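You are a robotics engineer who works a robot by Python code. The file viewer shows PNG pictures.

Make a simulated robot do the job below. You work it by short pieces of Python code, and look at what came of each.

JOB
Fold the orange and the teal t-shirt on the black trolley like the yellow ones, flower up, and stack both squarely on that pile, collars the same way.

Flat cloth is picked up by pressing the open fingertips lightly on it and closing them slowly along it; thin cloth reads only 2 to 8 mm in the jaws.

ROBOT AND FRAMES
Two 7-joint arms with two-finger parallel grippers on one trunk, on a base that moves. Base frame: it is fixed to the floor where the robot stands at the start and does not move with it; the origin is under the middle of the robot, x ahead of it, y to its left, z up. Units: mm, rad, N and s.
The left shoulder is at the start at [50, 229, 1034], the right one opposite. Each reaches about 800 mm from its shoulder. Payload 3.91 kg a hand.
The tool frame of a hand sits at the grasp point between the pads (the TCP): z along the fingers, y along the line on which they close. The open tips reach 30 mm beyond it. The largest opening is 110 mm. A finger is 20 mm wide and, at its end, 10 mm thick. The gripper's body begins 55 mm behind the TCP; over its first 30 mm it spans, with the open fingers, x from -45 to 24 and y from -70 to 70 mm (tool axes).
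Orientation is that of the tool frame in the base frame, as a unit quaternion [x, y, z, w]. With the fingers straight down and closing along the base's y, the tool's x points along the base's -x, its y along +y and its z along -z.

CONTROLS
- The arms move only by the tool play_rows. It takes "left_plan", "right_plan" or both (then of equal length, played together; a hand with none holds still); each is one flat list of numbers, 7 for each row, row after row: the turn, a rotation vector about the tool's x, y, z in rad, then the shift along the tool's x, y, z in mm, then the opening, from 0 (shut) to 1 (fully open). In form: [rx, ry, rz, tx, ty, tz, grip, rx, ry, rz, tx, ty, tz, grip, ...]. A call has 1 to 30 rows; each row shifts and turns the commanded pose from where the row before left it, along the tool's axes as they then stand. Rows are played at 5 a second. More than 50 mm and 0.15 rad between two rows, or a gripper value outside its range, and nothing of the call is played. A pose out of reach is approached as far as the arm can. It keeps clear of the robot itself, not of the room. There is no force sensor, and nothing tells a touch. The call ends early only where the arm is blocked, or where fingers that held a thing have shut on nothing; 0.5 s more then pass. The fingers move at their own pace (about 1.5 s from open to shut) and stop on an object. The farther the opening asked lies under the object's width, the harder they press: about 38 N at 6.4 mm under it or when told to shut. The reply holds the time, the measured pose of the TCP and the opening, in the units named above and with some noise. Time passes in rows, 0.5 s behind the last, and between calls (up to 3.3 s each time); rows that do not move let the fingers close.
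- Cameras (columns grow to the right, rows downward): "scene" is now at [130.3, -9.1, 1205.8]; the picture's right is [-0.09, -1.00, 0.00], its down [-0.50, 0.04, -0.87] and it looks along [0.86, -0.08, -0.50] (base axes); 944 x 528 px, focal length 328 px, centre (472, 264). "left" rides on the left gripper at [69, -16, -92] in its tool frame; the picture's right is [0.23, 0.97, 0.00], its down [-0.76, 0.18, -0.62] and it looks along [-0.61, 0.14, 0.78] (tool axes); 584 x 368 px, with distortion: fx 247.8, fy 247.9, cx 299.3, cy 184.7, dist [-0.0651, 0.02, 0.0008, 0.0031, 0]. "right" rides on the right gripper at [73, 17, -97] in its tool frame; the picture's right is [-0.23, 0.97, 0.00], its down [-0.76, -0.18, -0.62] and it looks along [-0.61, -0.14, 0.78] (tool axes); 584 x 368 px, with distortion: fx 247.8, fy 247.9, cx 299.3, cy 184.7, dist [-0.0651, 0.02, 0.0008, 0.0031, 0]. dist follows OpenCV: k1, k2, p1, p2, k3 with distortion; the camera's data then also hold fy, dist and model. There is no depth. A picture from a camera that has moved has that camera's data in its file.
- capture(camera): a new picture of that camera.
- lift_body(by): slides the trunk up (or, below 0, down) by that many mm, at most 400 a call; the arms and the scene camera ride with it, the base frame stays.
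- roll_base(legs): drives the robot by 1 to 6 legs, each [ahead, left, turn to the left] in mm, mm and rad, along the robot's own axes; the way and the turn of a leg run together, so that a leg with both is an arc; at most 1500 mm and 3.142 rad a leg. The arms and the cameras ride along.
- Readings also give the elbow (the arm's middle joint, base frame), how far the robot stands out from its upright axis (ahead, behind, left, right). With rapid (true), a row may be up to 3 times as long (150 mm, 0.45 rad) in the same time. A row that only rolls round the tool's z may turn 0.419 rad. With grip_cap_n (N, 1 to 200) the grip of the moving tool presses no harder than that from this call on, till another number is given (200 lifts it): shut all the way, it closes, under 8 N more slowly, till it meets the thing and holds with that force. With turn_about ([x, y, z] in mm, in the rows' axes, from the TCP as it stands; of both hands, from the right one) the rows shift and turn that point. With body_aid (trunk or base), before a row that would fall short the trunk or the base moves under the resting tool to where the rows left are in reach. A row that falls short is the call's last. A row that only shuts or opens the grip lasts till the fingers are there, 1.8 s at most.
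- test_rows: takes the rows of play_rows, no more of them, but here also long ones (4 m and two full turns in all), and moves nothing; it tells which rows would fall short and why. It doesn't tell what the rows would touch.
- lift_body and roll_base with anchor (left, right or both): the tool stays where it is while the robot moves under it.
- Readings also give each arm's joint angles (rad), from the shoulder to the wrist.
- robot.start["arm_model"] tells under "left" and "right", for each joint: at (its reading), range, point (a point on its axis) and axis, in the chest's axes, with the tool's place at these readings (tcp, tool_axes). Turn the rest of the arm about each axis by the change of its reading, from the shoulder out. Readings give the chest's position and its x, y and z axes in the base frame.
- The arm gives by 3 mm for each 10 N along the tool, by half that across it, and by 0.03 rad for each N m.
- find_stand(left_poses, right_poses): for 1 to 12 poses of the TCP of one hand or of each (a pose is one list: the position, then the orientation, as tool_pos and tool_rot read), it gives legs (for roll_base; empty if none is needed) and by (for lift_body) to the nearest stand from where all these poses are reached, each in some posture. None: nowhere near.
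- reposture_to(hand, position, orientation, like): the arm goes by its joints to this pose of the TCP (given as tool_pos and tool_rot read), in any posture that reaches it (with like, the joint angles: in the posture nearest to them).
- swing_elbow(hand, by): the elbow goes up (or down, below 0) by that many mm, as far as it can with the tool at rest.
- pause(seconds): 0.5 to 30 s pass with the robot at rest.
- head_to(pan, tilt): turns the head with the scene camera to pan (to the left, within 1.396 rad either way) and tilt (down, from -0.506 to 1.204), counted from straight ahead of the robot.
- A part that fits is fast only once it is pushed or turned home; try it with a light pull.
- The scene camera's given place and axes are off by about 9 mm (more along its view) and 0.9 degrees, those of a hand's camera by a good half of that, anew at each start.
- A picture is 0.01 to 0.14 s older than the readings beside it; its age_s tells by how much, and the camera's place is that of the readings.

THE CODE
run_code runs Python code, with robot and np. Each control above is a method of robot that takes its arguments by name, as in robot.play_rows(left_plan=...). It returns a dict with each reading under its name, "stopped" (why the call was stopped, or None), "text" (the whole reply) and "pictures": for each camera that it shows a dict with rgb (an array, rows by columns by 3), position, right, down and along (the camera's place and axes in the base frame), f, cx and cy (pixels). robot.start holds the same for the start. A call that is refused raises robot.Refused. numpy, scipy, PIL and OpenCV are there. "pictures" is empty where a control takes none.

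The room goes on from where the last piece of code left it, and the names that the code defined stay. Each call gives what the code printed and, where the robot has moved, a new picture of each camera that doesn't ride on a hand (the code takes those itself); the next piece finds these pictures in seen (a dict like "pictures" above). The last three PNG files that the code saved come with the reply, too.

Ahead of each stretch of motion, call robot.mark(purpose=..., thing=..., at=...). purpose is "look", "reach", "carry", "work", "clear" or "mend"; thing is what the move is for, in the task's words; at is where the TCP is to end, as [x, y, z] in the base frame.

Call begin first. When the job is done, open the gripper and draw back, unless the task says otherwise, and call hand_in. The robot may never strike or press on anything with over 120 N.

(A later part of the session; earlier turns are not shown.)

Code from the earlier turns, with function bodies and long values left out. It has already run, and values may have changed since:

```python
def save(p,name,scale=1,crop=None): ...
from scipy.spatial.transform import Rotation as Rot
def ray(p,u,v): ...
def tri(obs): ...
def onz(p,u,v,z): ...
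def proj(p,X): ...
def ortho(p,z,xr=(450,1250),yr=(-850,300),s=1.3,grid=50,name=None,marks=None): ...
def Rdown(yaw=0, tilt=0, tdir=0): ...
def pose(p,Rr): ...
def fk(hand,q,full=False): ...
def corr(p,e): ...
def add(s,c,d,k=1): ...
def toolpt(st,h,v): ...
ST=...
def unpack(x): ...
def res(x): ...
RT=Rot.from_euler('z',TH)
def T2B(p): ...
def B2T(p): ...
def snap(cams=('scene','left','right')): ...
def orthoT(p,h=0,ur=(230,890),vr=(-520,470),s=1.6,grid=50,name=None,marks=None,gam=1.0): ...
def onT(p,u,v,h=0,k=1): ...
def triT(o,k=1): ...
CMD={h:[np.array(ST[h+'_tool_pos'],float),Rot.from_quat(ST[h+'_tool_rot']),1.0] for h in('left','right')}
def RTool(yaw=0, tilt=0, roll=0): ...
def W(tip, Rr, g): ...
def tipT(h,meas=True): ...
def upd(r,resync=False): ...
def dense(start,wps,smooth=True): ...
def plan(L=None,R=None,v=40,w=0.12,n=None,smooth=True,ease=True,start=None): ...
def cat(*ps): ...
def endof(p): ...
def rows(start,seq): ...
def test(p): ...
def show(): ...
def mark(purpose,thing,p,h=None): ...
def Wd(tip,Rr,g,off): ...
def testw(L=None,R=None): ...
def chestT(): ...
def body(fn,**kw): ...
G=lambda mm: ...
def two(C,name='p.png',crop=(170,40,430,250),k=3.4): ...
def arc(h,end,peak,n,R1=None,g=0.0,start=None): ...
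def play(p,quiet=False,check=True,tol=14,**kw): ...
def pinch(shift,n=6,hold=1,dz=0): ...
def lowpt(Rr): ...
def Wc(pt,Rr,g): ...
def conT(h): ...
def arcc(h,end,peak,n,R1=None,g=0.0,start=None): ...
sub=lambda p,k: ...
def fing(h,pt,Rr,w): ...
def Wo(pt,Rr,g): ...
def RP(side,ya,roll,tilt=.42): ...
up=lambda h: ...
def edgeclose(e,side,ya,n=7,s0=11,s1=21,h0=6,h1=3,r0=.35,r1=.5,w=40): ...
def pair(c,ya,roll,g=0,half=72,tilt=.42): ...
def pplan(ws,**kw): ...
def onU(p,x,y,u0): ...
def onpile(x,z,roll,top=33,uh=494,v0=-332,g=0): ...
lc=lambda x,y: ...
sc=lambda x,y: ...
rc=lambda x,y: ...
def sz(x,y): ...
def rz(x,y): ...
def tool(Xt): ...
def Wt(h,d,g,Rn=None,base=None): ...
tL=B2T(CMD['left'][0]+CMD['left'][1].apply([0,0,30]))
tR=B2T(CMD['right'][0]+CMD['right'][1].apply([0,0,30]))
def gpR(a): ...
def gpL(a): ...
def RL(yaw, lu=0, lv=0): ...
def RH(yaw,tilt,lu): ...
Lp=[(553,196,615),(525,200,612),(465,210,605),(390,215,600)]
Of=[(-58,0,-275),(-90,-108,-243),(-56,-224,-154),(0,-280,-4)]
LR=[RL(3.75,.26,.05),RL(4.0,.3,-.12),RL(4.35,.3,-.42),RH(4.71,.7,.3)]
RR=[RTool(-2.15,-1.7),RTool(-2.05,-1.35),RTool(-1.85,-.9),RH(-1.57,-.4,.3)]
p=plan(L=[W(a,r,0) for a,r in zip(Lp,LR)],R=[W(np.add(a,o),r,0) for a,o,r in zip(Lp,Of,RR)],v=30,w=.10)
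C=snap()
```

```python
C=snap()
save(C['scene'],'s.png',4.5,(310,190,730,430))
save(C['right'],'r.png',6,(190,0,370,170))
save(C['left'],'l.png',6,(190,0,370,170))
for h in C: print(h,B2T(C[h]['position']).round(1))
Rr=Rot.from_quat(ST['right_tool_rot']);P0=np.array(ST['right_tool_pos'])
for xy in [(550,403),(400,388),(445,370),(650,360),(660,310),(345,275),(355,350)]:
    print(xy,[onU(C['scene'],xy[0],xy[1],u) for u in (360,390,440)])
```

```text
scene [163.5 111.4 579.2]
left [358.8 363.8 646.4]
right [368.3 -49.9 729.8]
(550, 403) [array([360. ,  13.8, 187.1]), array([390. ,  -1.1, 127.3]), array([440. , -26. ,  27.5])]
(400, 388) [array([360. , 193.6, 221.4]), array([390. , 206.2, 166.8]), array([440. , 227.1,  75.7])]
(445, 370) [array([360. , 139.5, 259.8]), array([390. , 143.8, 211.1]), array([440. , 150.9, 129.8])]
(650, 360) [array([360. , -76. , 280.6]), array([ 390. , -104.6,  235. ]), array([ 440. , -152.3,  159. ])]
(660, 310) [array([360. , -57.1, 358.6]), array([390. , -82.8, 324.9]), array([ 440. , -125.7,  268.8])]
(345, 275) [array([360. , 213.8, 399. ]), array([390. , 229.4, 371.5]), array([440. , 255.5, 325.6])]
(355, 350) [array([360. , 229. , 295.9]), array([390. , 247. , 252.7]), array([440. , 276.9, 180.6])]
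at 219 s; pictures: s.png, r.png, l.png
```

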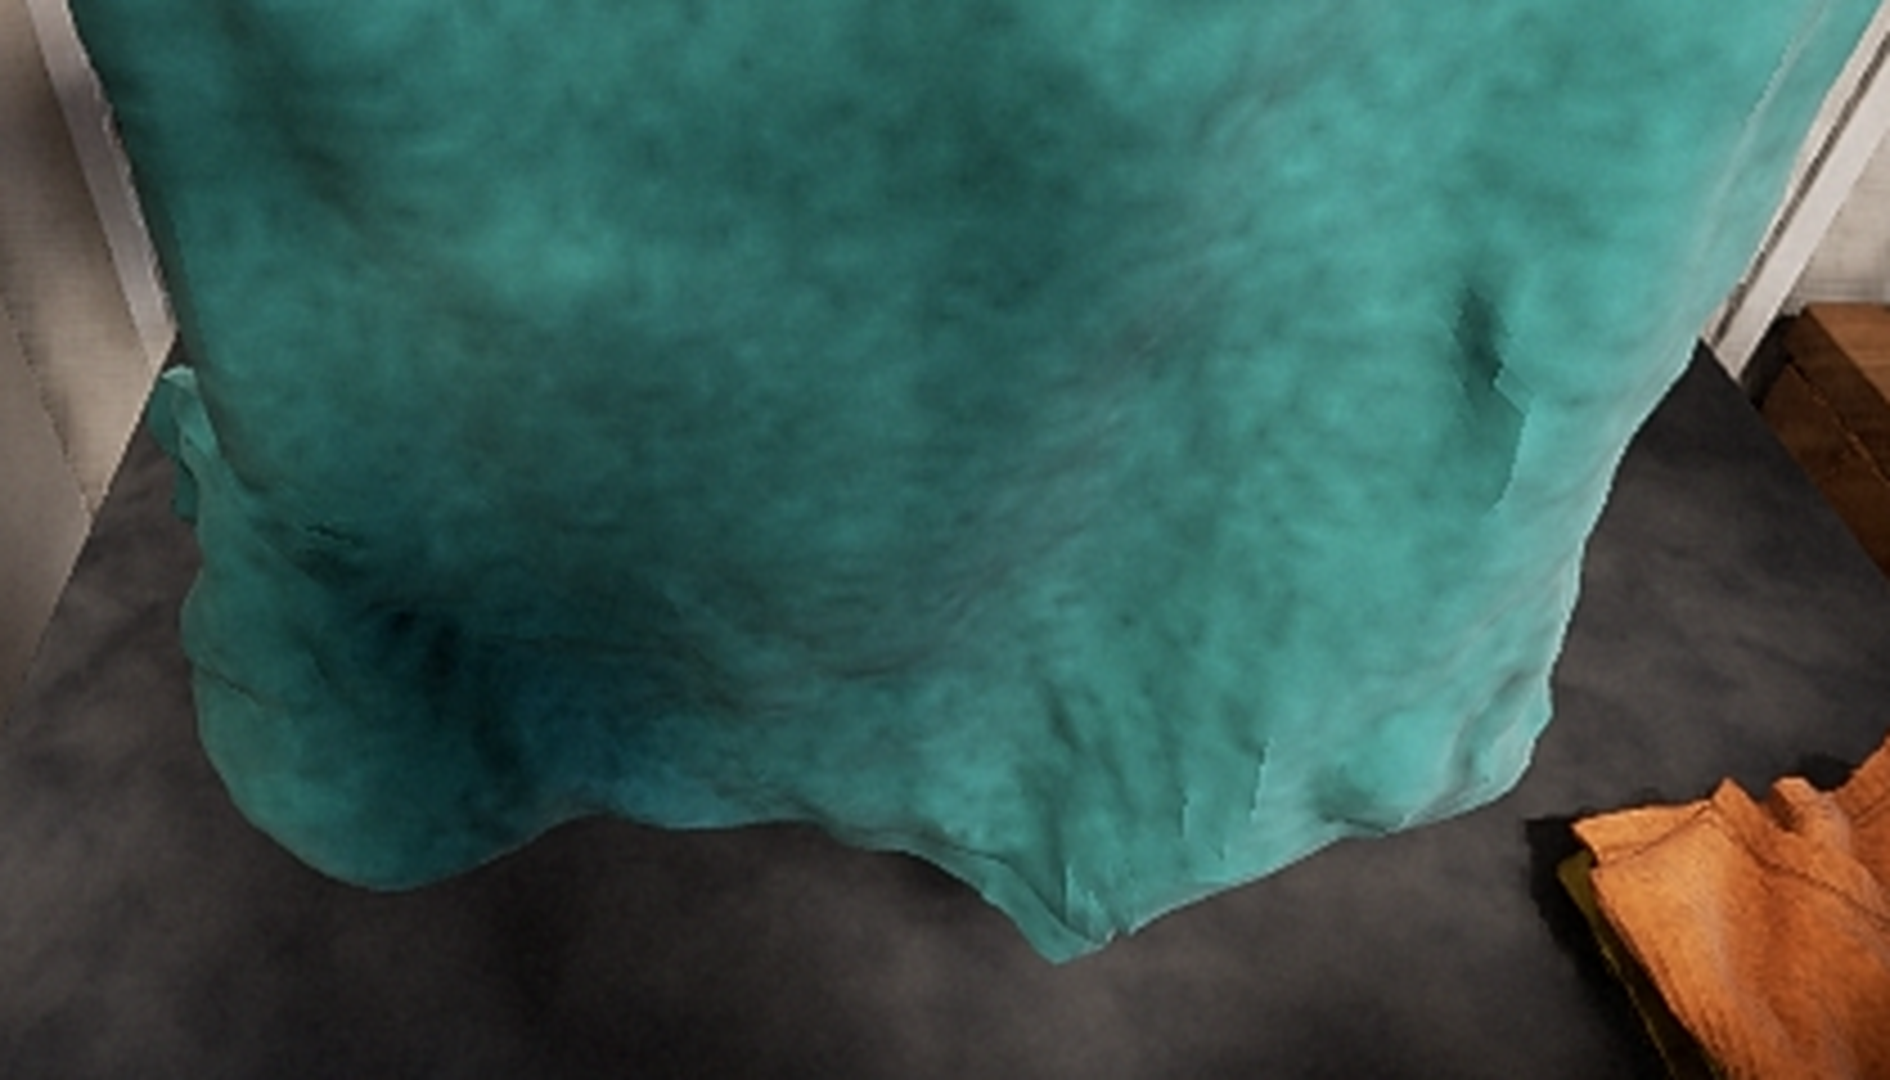

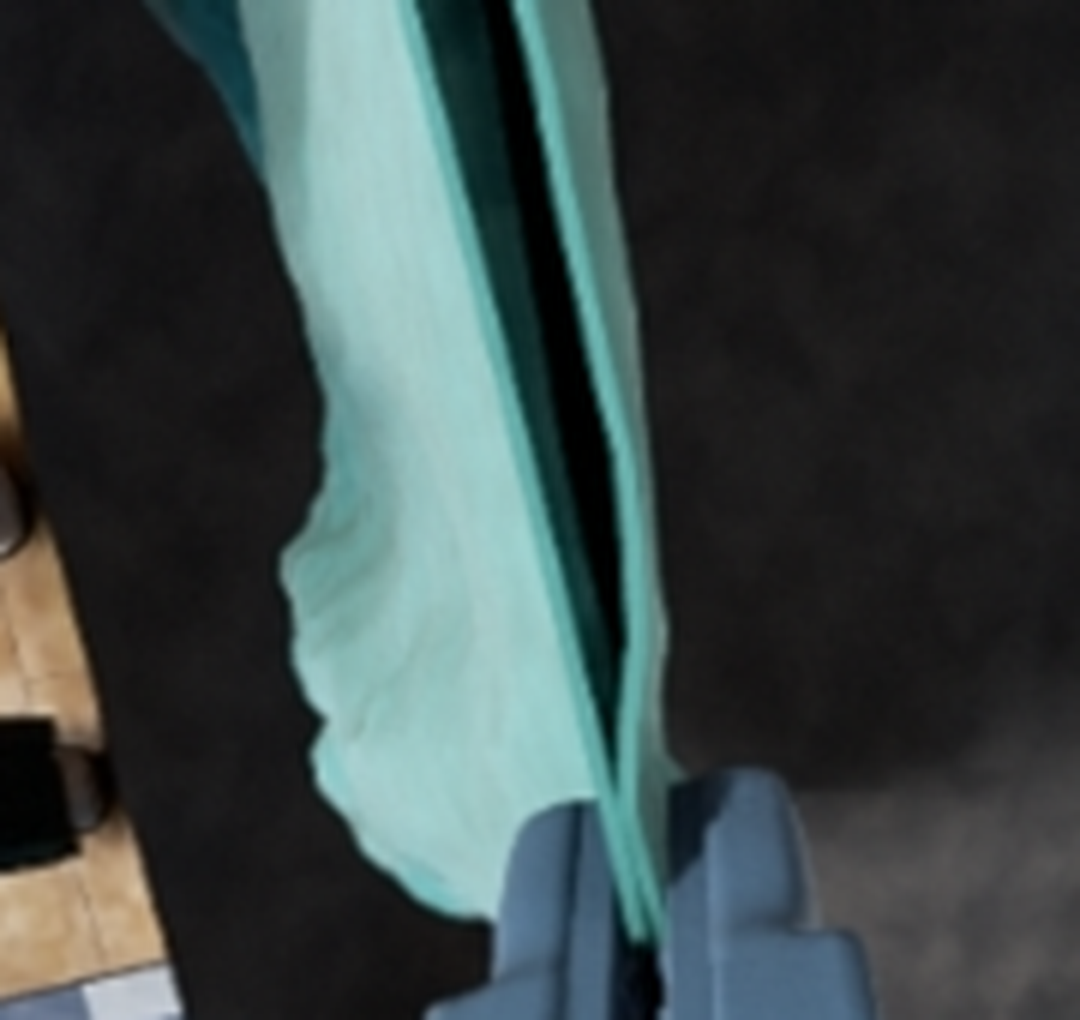

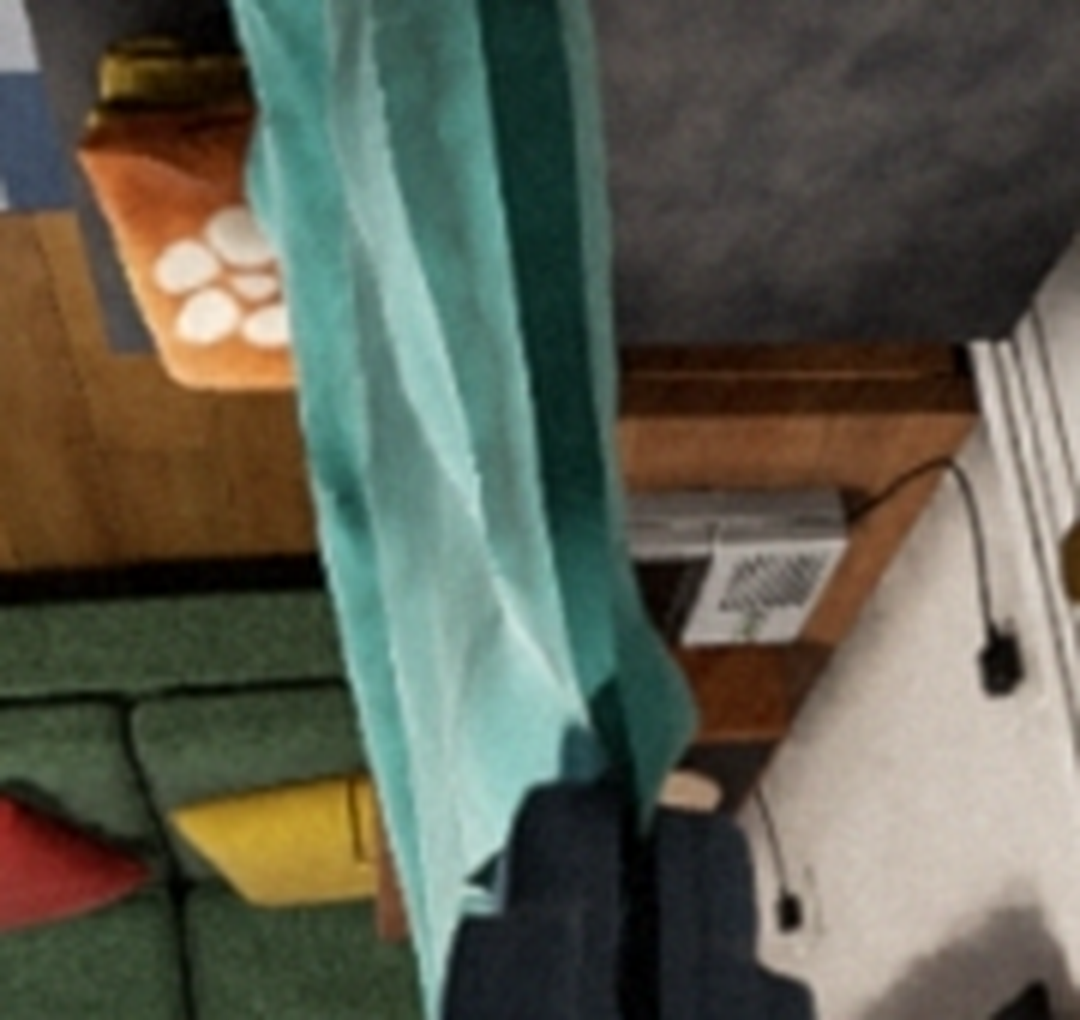

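```python
def hem(u,h,vc=75,lu=.3,sp=282,dh=0,tl=.7,tr=-.4,gl=0,gr=0):
    return W((u,vc+sp/2,h+dh/2),RH(4.71,tl,lu),gl),W((u,vc-sp/2,h-4-dh/2),RH(-1.57,tr,lu),gr)
def hplan(l,**k): return plan(L=[a for a,b in l],R=[b for a,b in l],**k)
dz=135
l=[hem(330,450+dz),hem(320,425+dz),hem(400,345+dz),hem(560,190+dz),hem(690,60+dz),hem(735,22+dz,lu=.4)]
p=hplan(l,v=48,w=.14);print(len(p['left']));print(test(p))
for X in [(440,-85,270),(470,-85,270),(420,-40,270),(440,250,270)]:
    print(X,(proj(C['right'],T2B(np.array(X,float)))-[190,0])*6)
```

```text
16
every row is in reach
(440, -85, 270) [614.626 829.15 ]
(470, -85, 270) [707.556 809.259]
(420, -40, 270) [520.945 694.928]
(440, 250, 270) [ 369.575 -420.609]
at 219 s; pictures: scene
```

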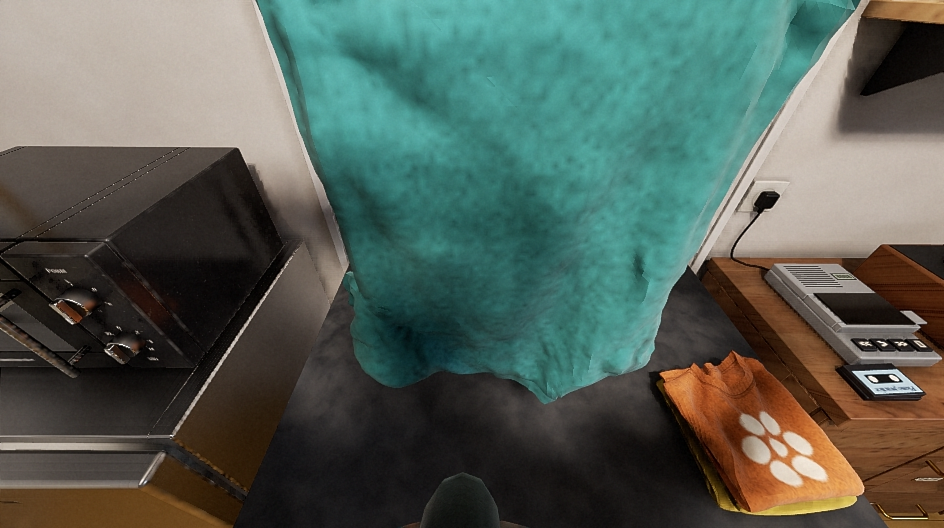

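```python
robot.mark(purpose='carry',thing='teal t-shirt (lay it flat, flower down)',at=[float(x) for x in (CMD['right'][0]-up(125)).round()])
body(robot.lift_body,by=-125)
upd(robot.head_to(pan=0,tilt=0.88))
C1=snap()
p=hplan([hem(335,462),hem(312,440),hem(325,410),hem(385,355)],v=28,w=.14)
mark('carry','teal t-shirt (lay it flat, flower down)',p,'right');play(p)
C=snap()
save(C1['scene'],'s1.png',2)
save(C['scene'],'s.png',2)
two(C,'p.png',crop=(130,0,450,220),k=3)
```

```text
left tip [389.2 216.1 476.1] err [-0.6  1.5  0.7] 0.006 w 2.3 q [2.686, 0.904, -1.868, 1.81, -0.565, 1.248, 2.44] elb [177. 573. 503.]
right tip [391.6 -63.6 471.9] err [2.  1.7 0.8] 0.007 w 2.7 q [2.688, 0.911, -1.799, 1.724, -0.745, 1.607, -0.663] elb [ 180. -349.  503.]
t 221.6 chest [ 33.  111.6 320.1] stopped None
[310.6, -112.0, -0.061]
left tip [384.7 216.6 354.5] err [-0.4  0.7 -0.6] 0.006 w 2.3 q [2.45, 1.098, -1.829, 2.173, -0.827, 1.038, 2.529] elb [185. 609. 439.]
right tip [385.9 -65.3 350.9] err [ 1.1  0.7 -0. ] 0.009 w 2.7 q [2.47, 1.133, -1.747, 2.121, -0.946, 1.421, -0.56] elb [ 182. -389.  435.]
t 225.3 chest [ 33.  111.5 320. ] stopped None
at 227 s; pictures: scene, s1.png, s.png, p.png
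```

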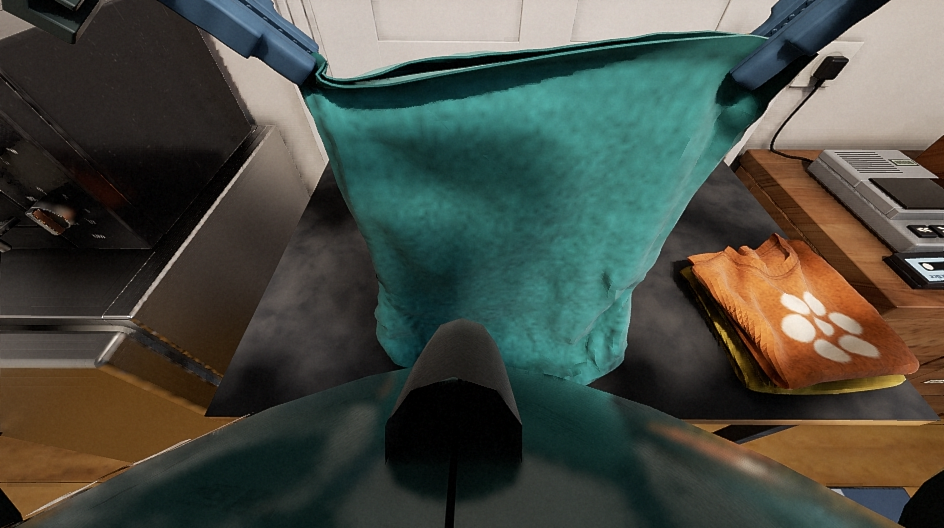

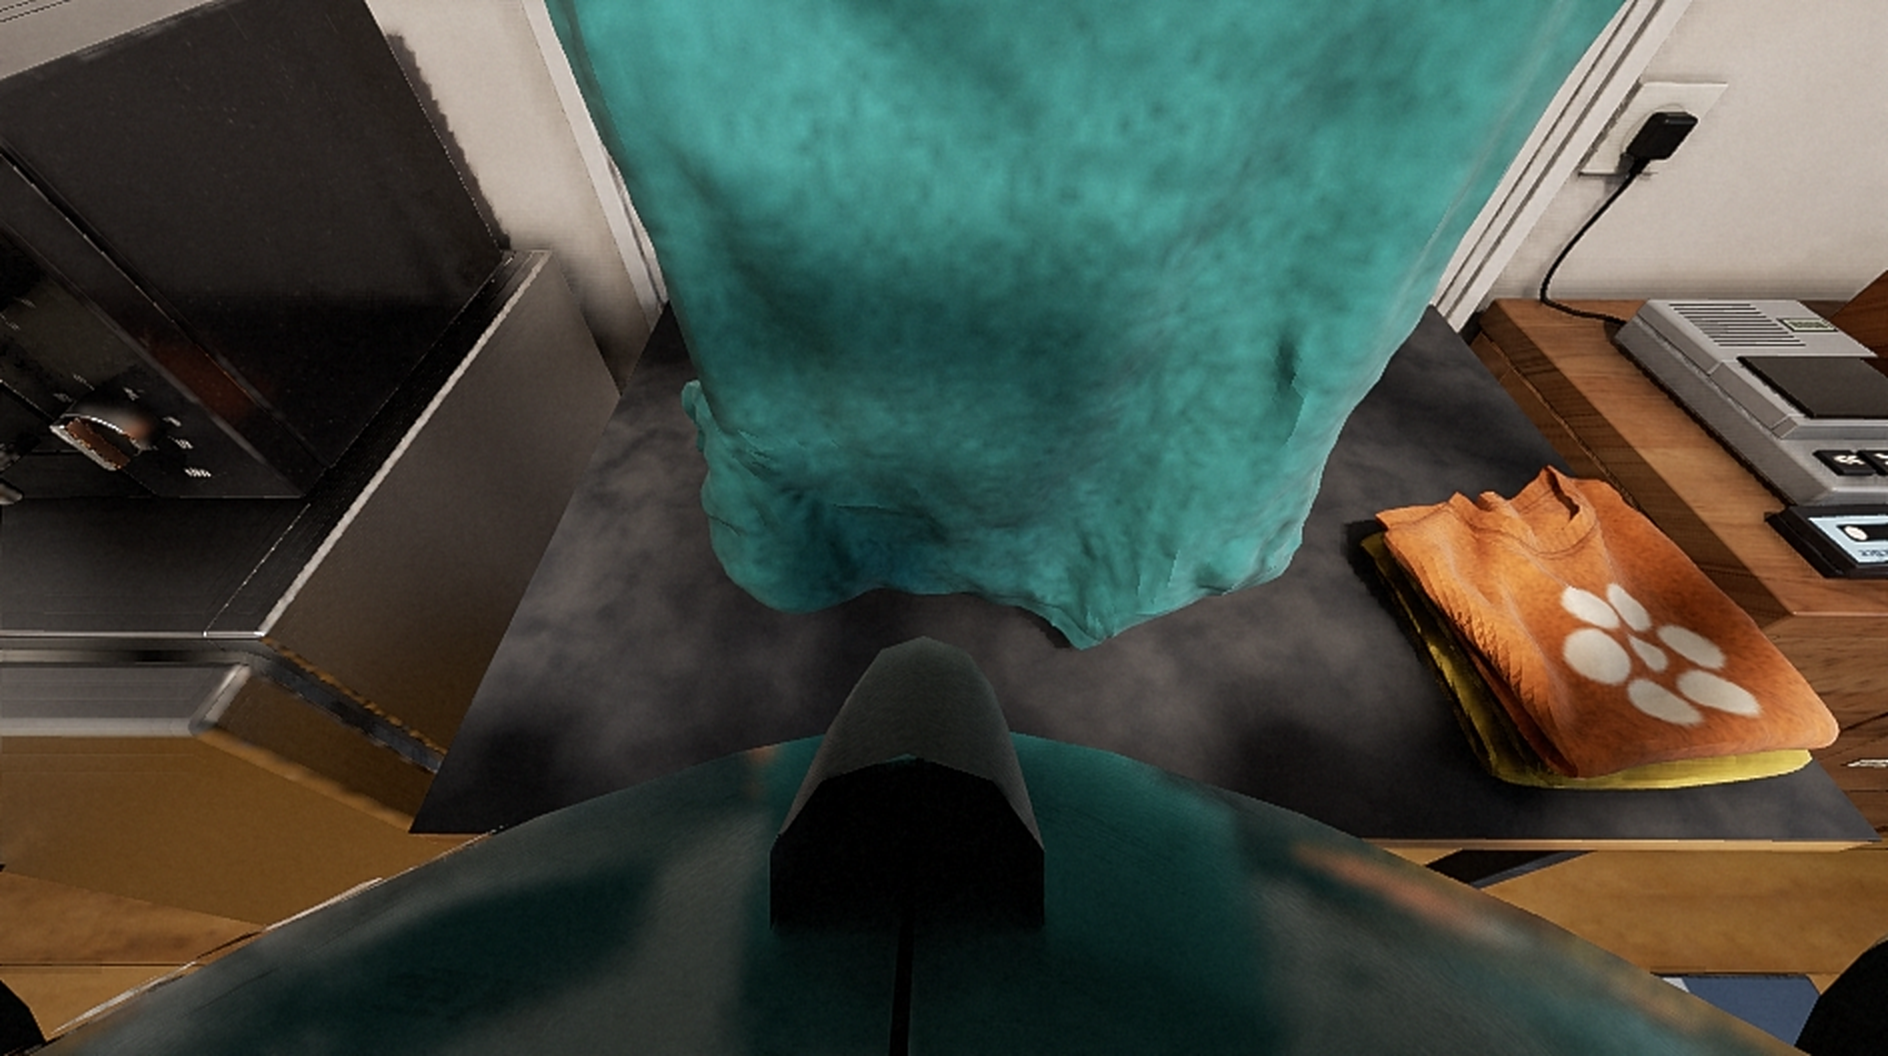

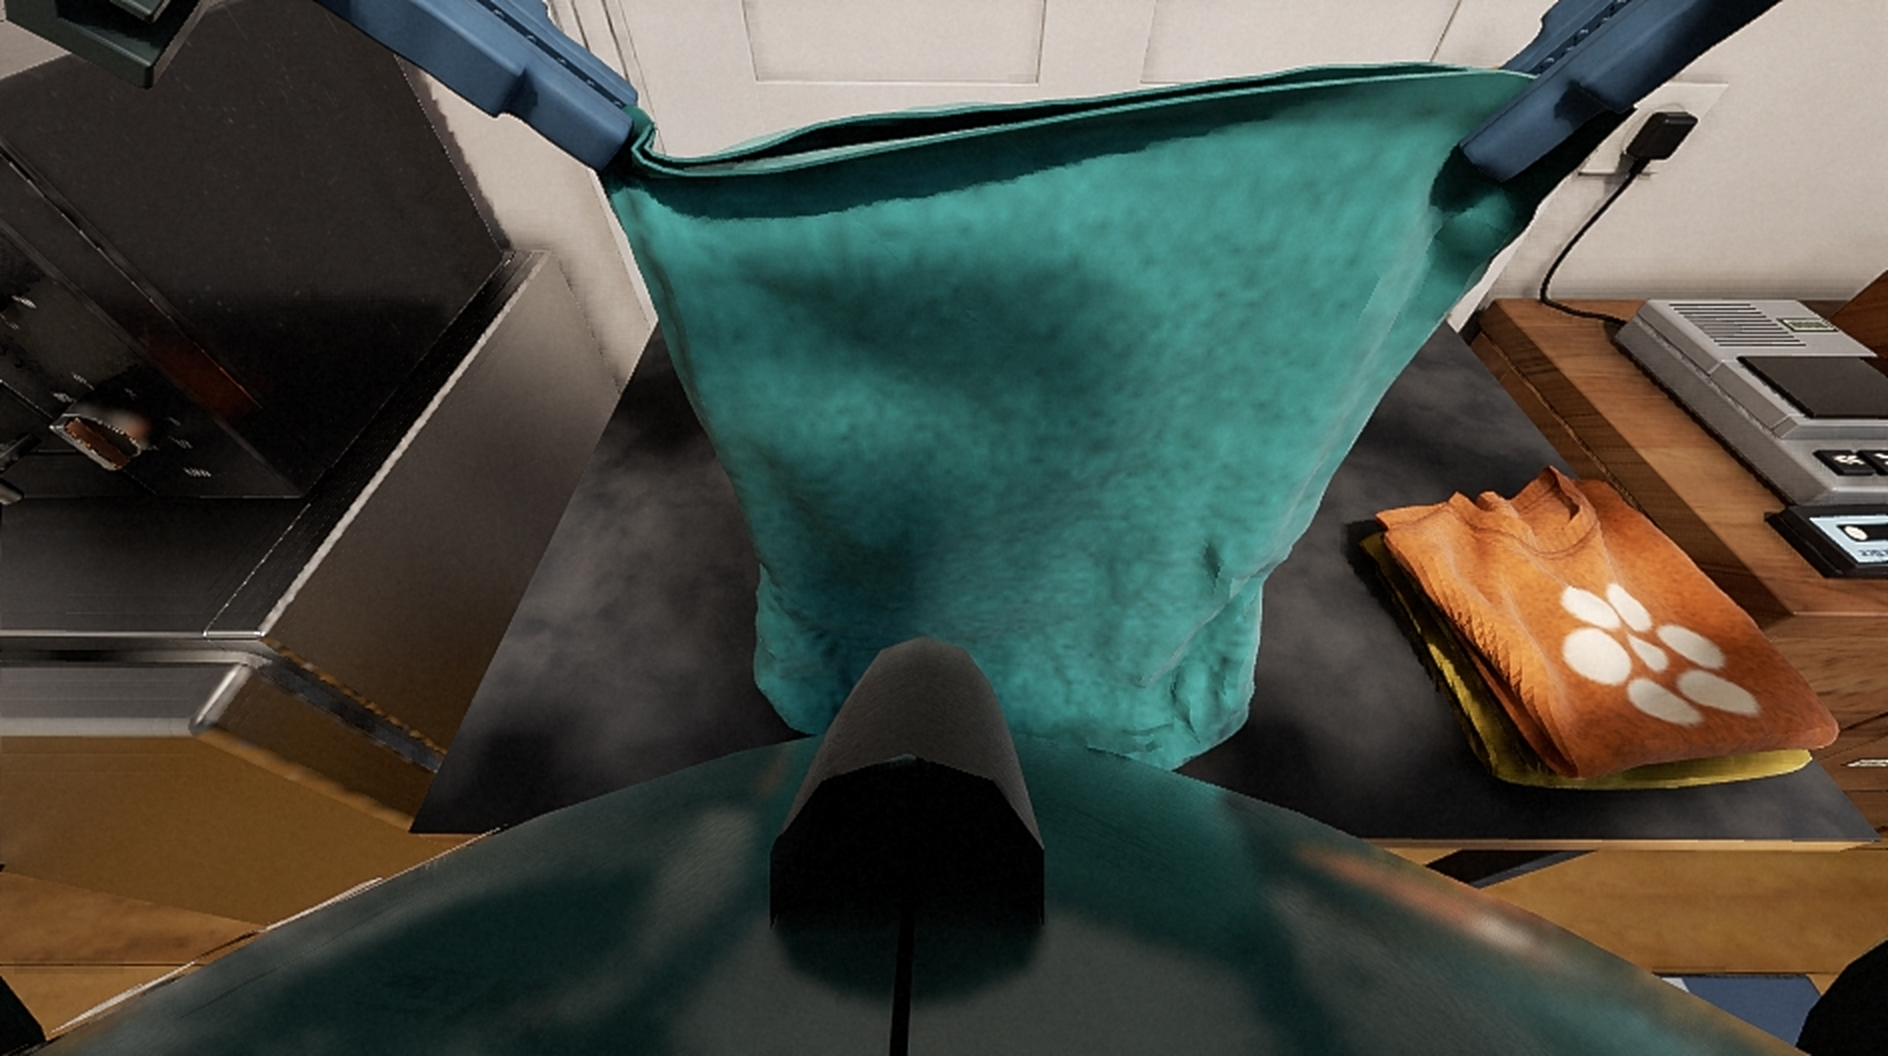

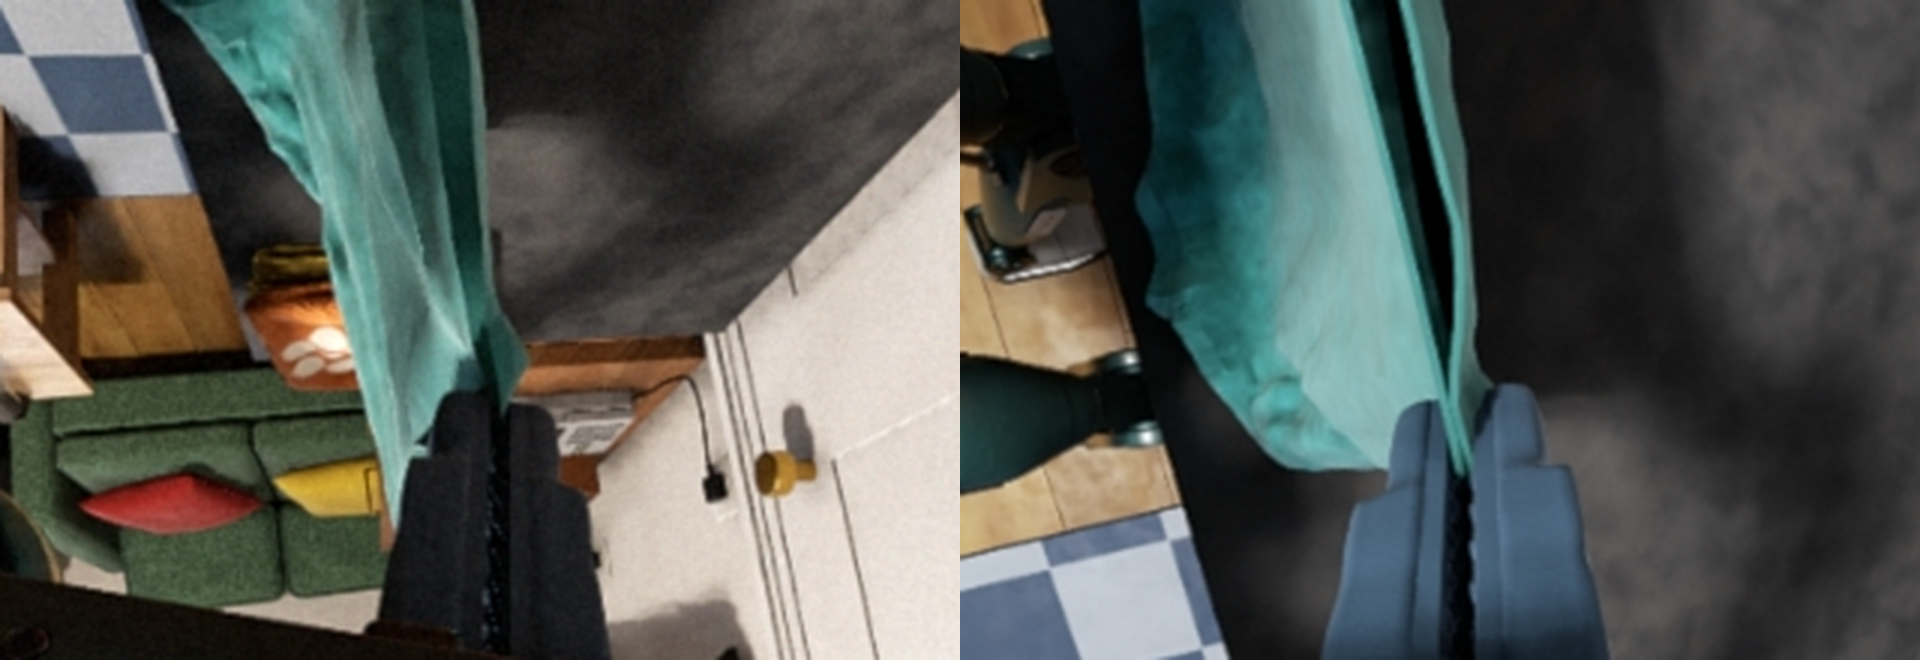

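```python
p=hplan([hem(400,345,vc=48,sp=286),hem(428,322,vc=24,sp=290),hem(475,278,vc=15,sp=290)],v=30,w=.14)
mark('carry','teal t-shirt (lay it flat, flower down)',p,'right');play(p)
C=snap()
save(C['scene'],'s.png',2)
save(C['left'],'l.png',2.2)
save(C['right'],'r.png',2.2)
```

```text
left tip [475.4 160.5 277.5] err [ 0.3  0.6 -0.6] 0.006 w 2.3 q [2.208, 0.826, -1.943, 1.993, -0.981, 0.766, 2.456] elb [265. 557. 448.]
right tip [ 476.8 -128.8  273.2] err [ 2.   1.2 -0.8] 0.008 w 2.7 q [2.215, 1.206, -1.843, 1.943, -1.133, 1.316, -0.892] elb [ 193. -399.  393.]
t 228.5 chest [ 33.1 111.6 320.4] stopped None
at 229 s; pictures: scene, s.png, l.png, r.png
```

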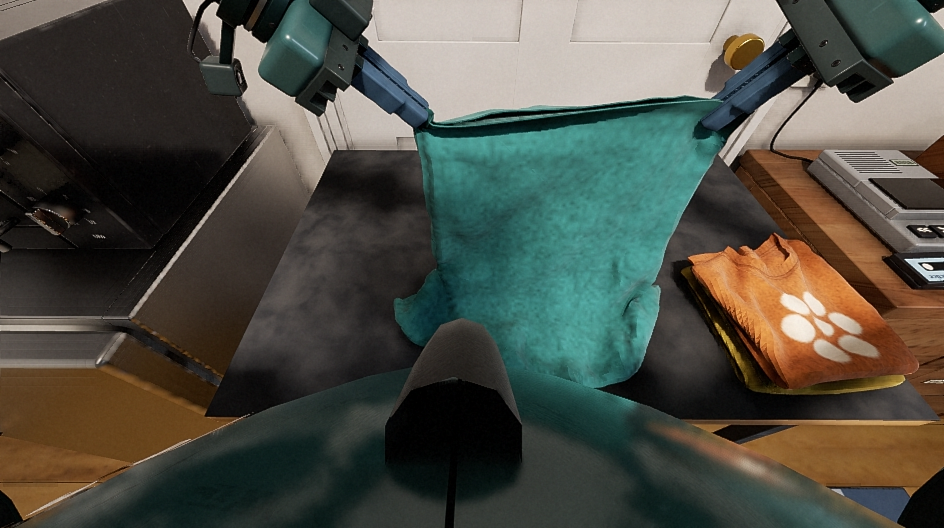

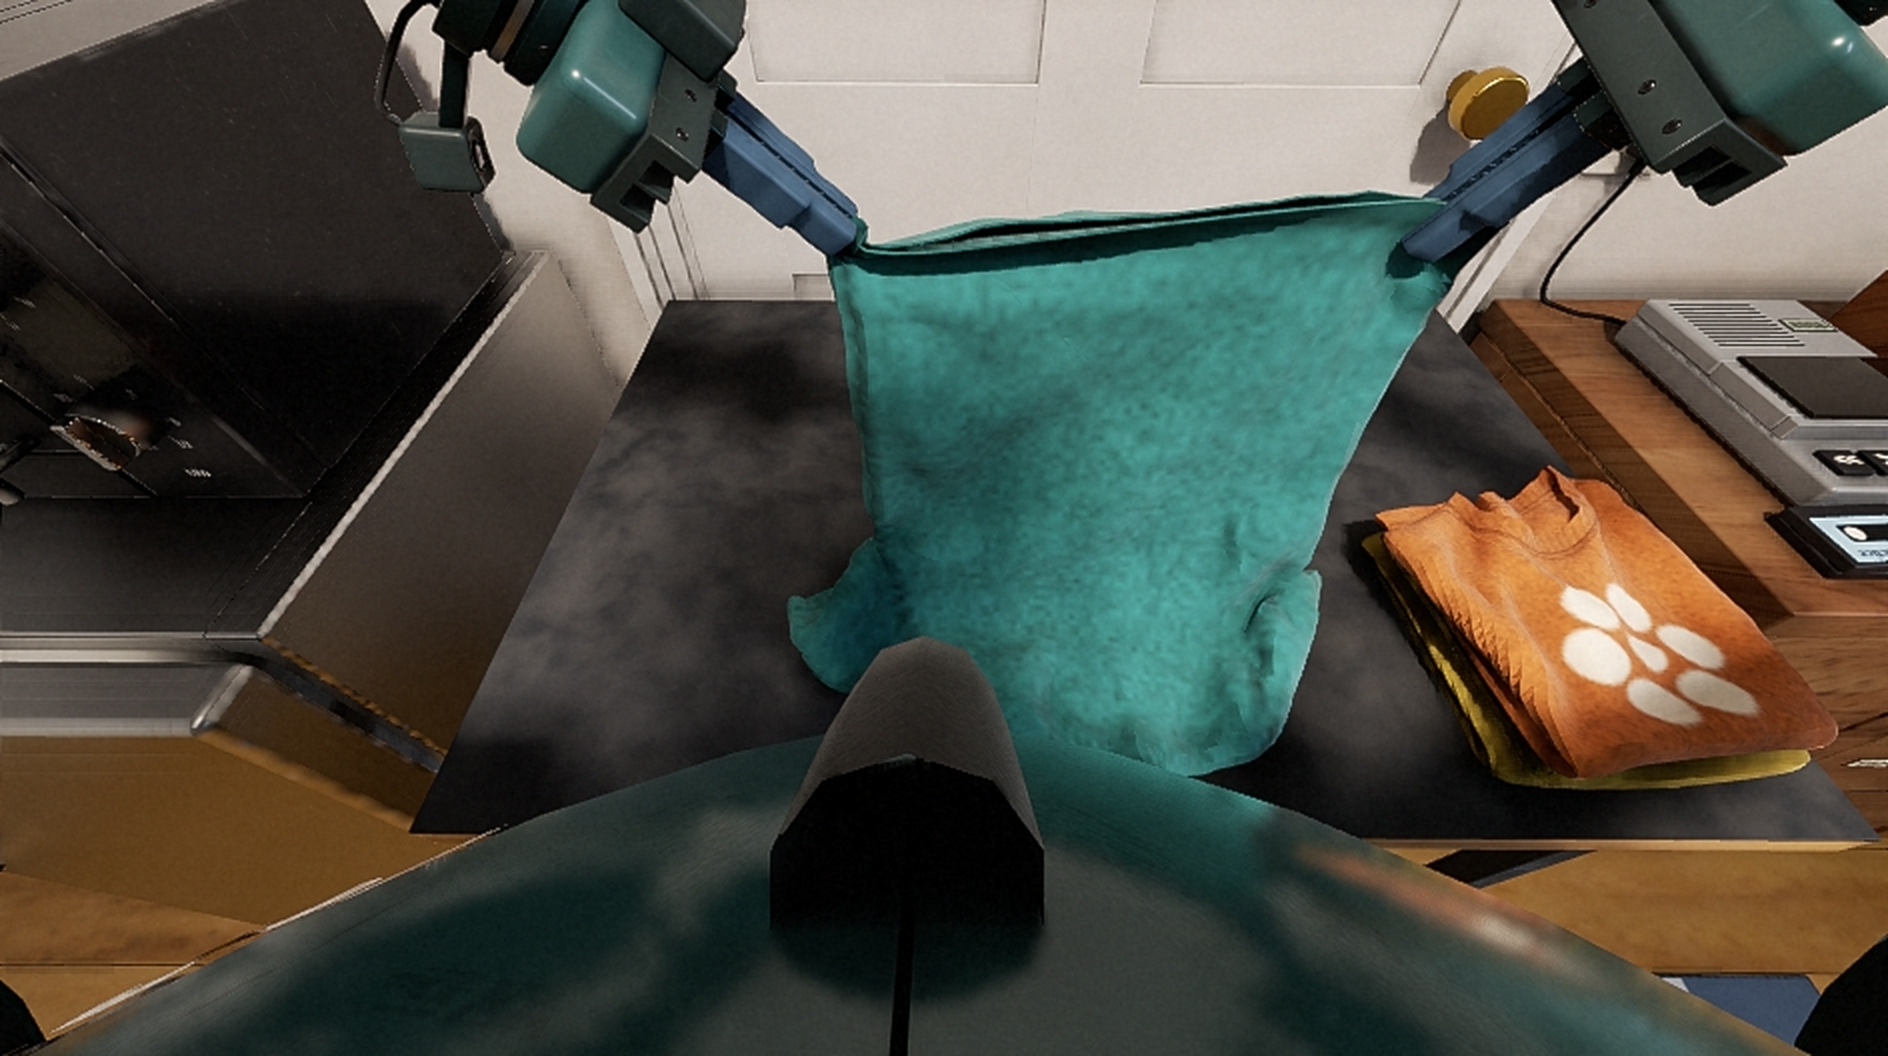

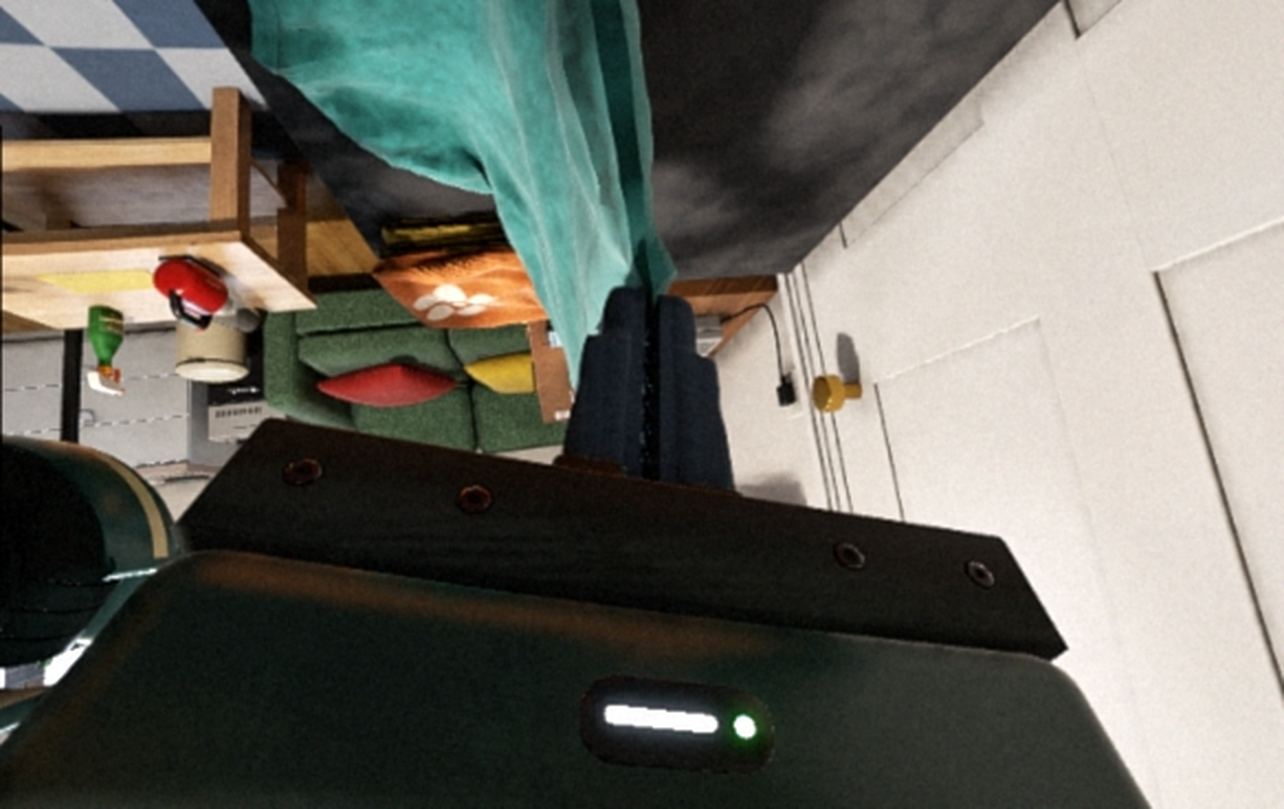

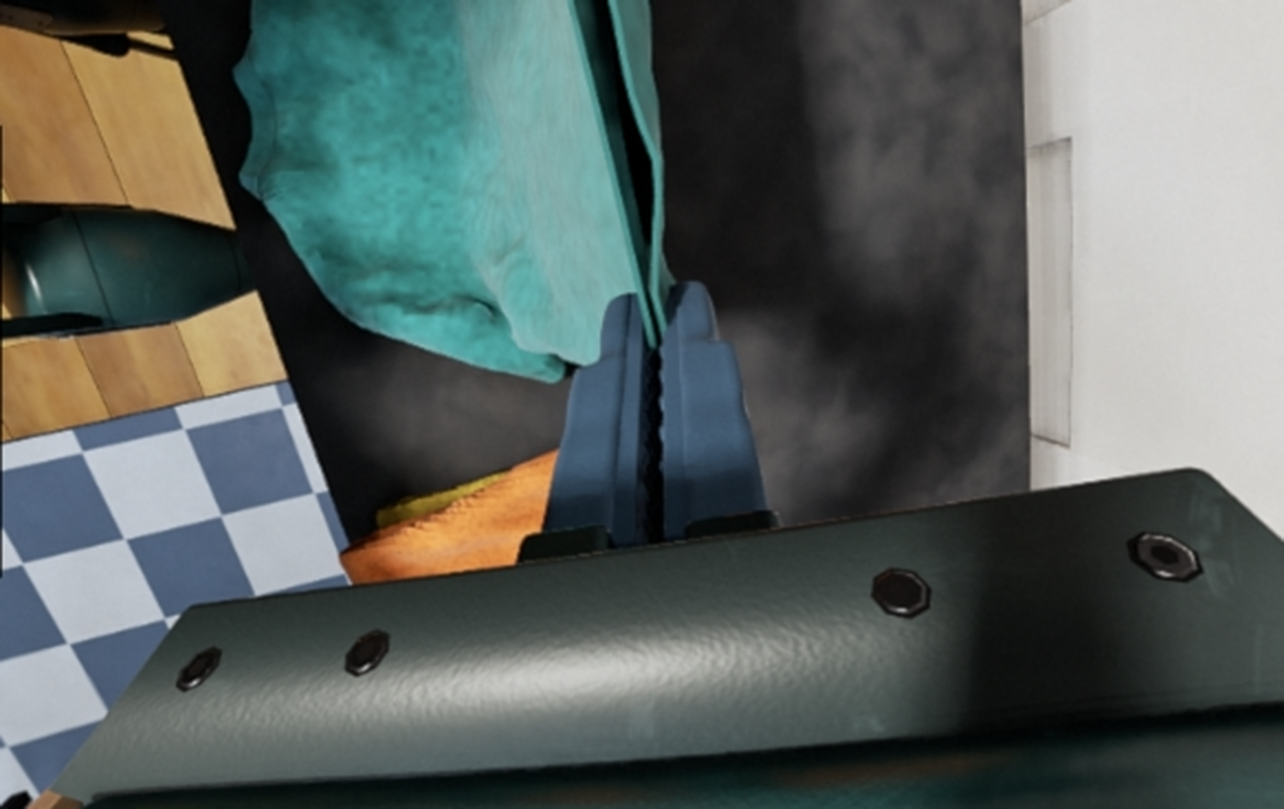

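```python
save(C['scene'],'s.png',6,(380,240,690,400))
orthoT(C['scene'],h=5,ur=(250,560),vr=(-260,330),s=2.6,name='o.png')
orthoT(C['right'],h=5,ur=(250,560),vr=(-260,330),s=2.6,name='o2.png')
```

```text
at 229 s; pictures: s.png, o.png, o2.png
```

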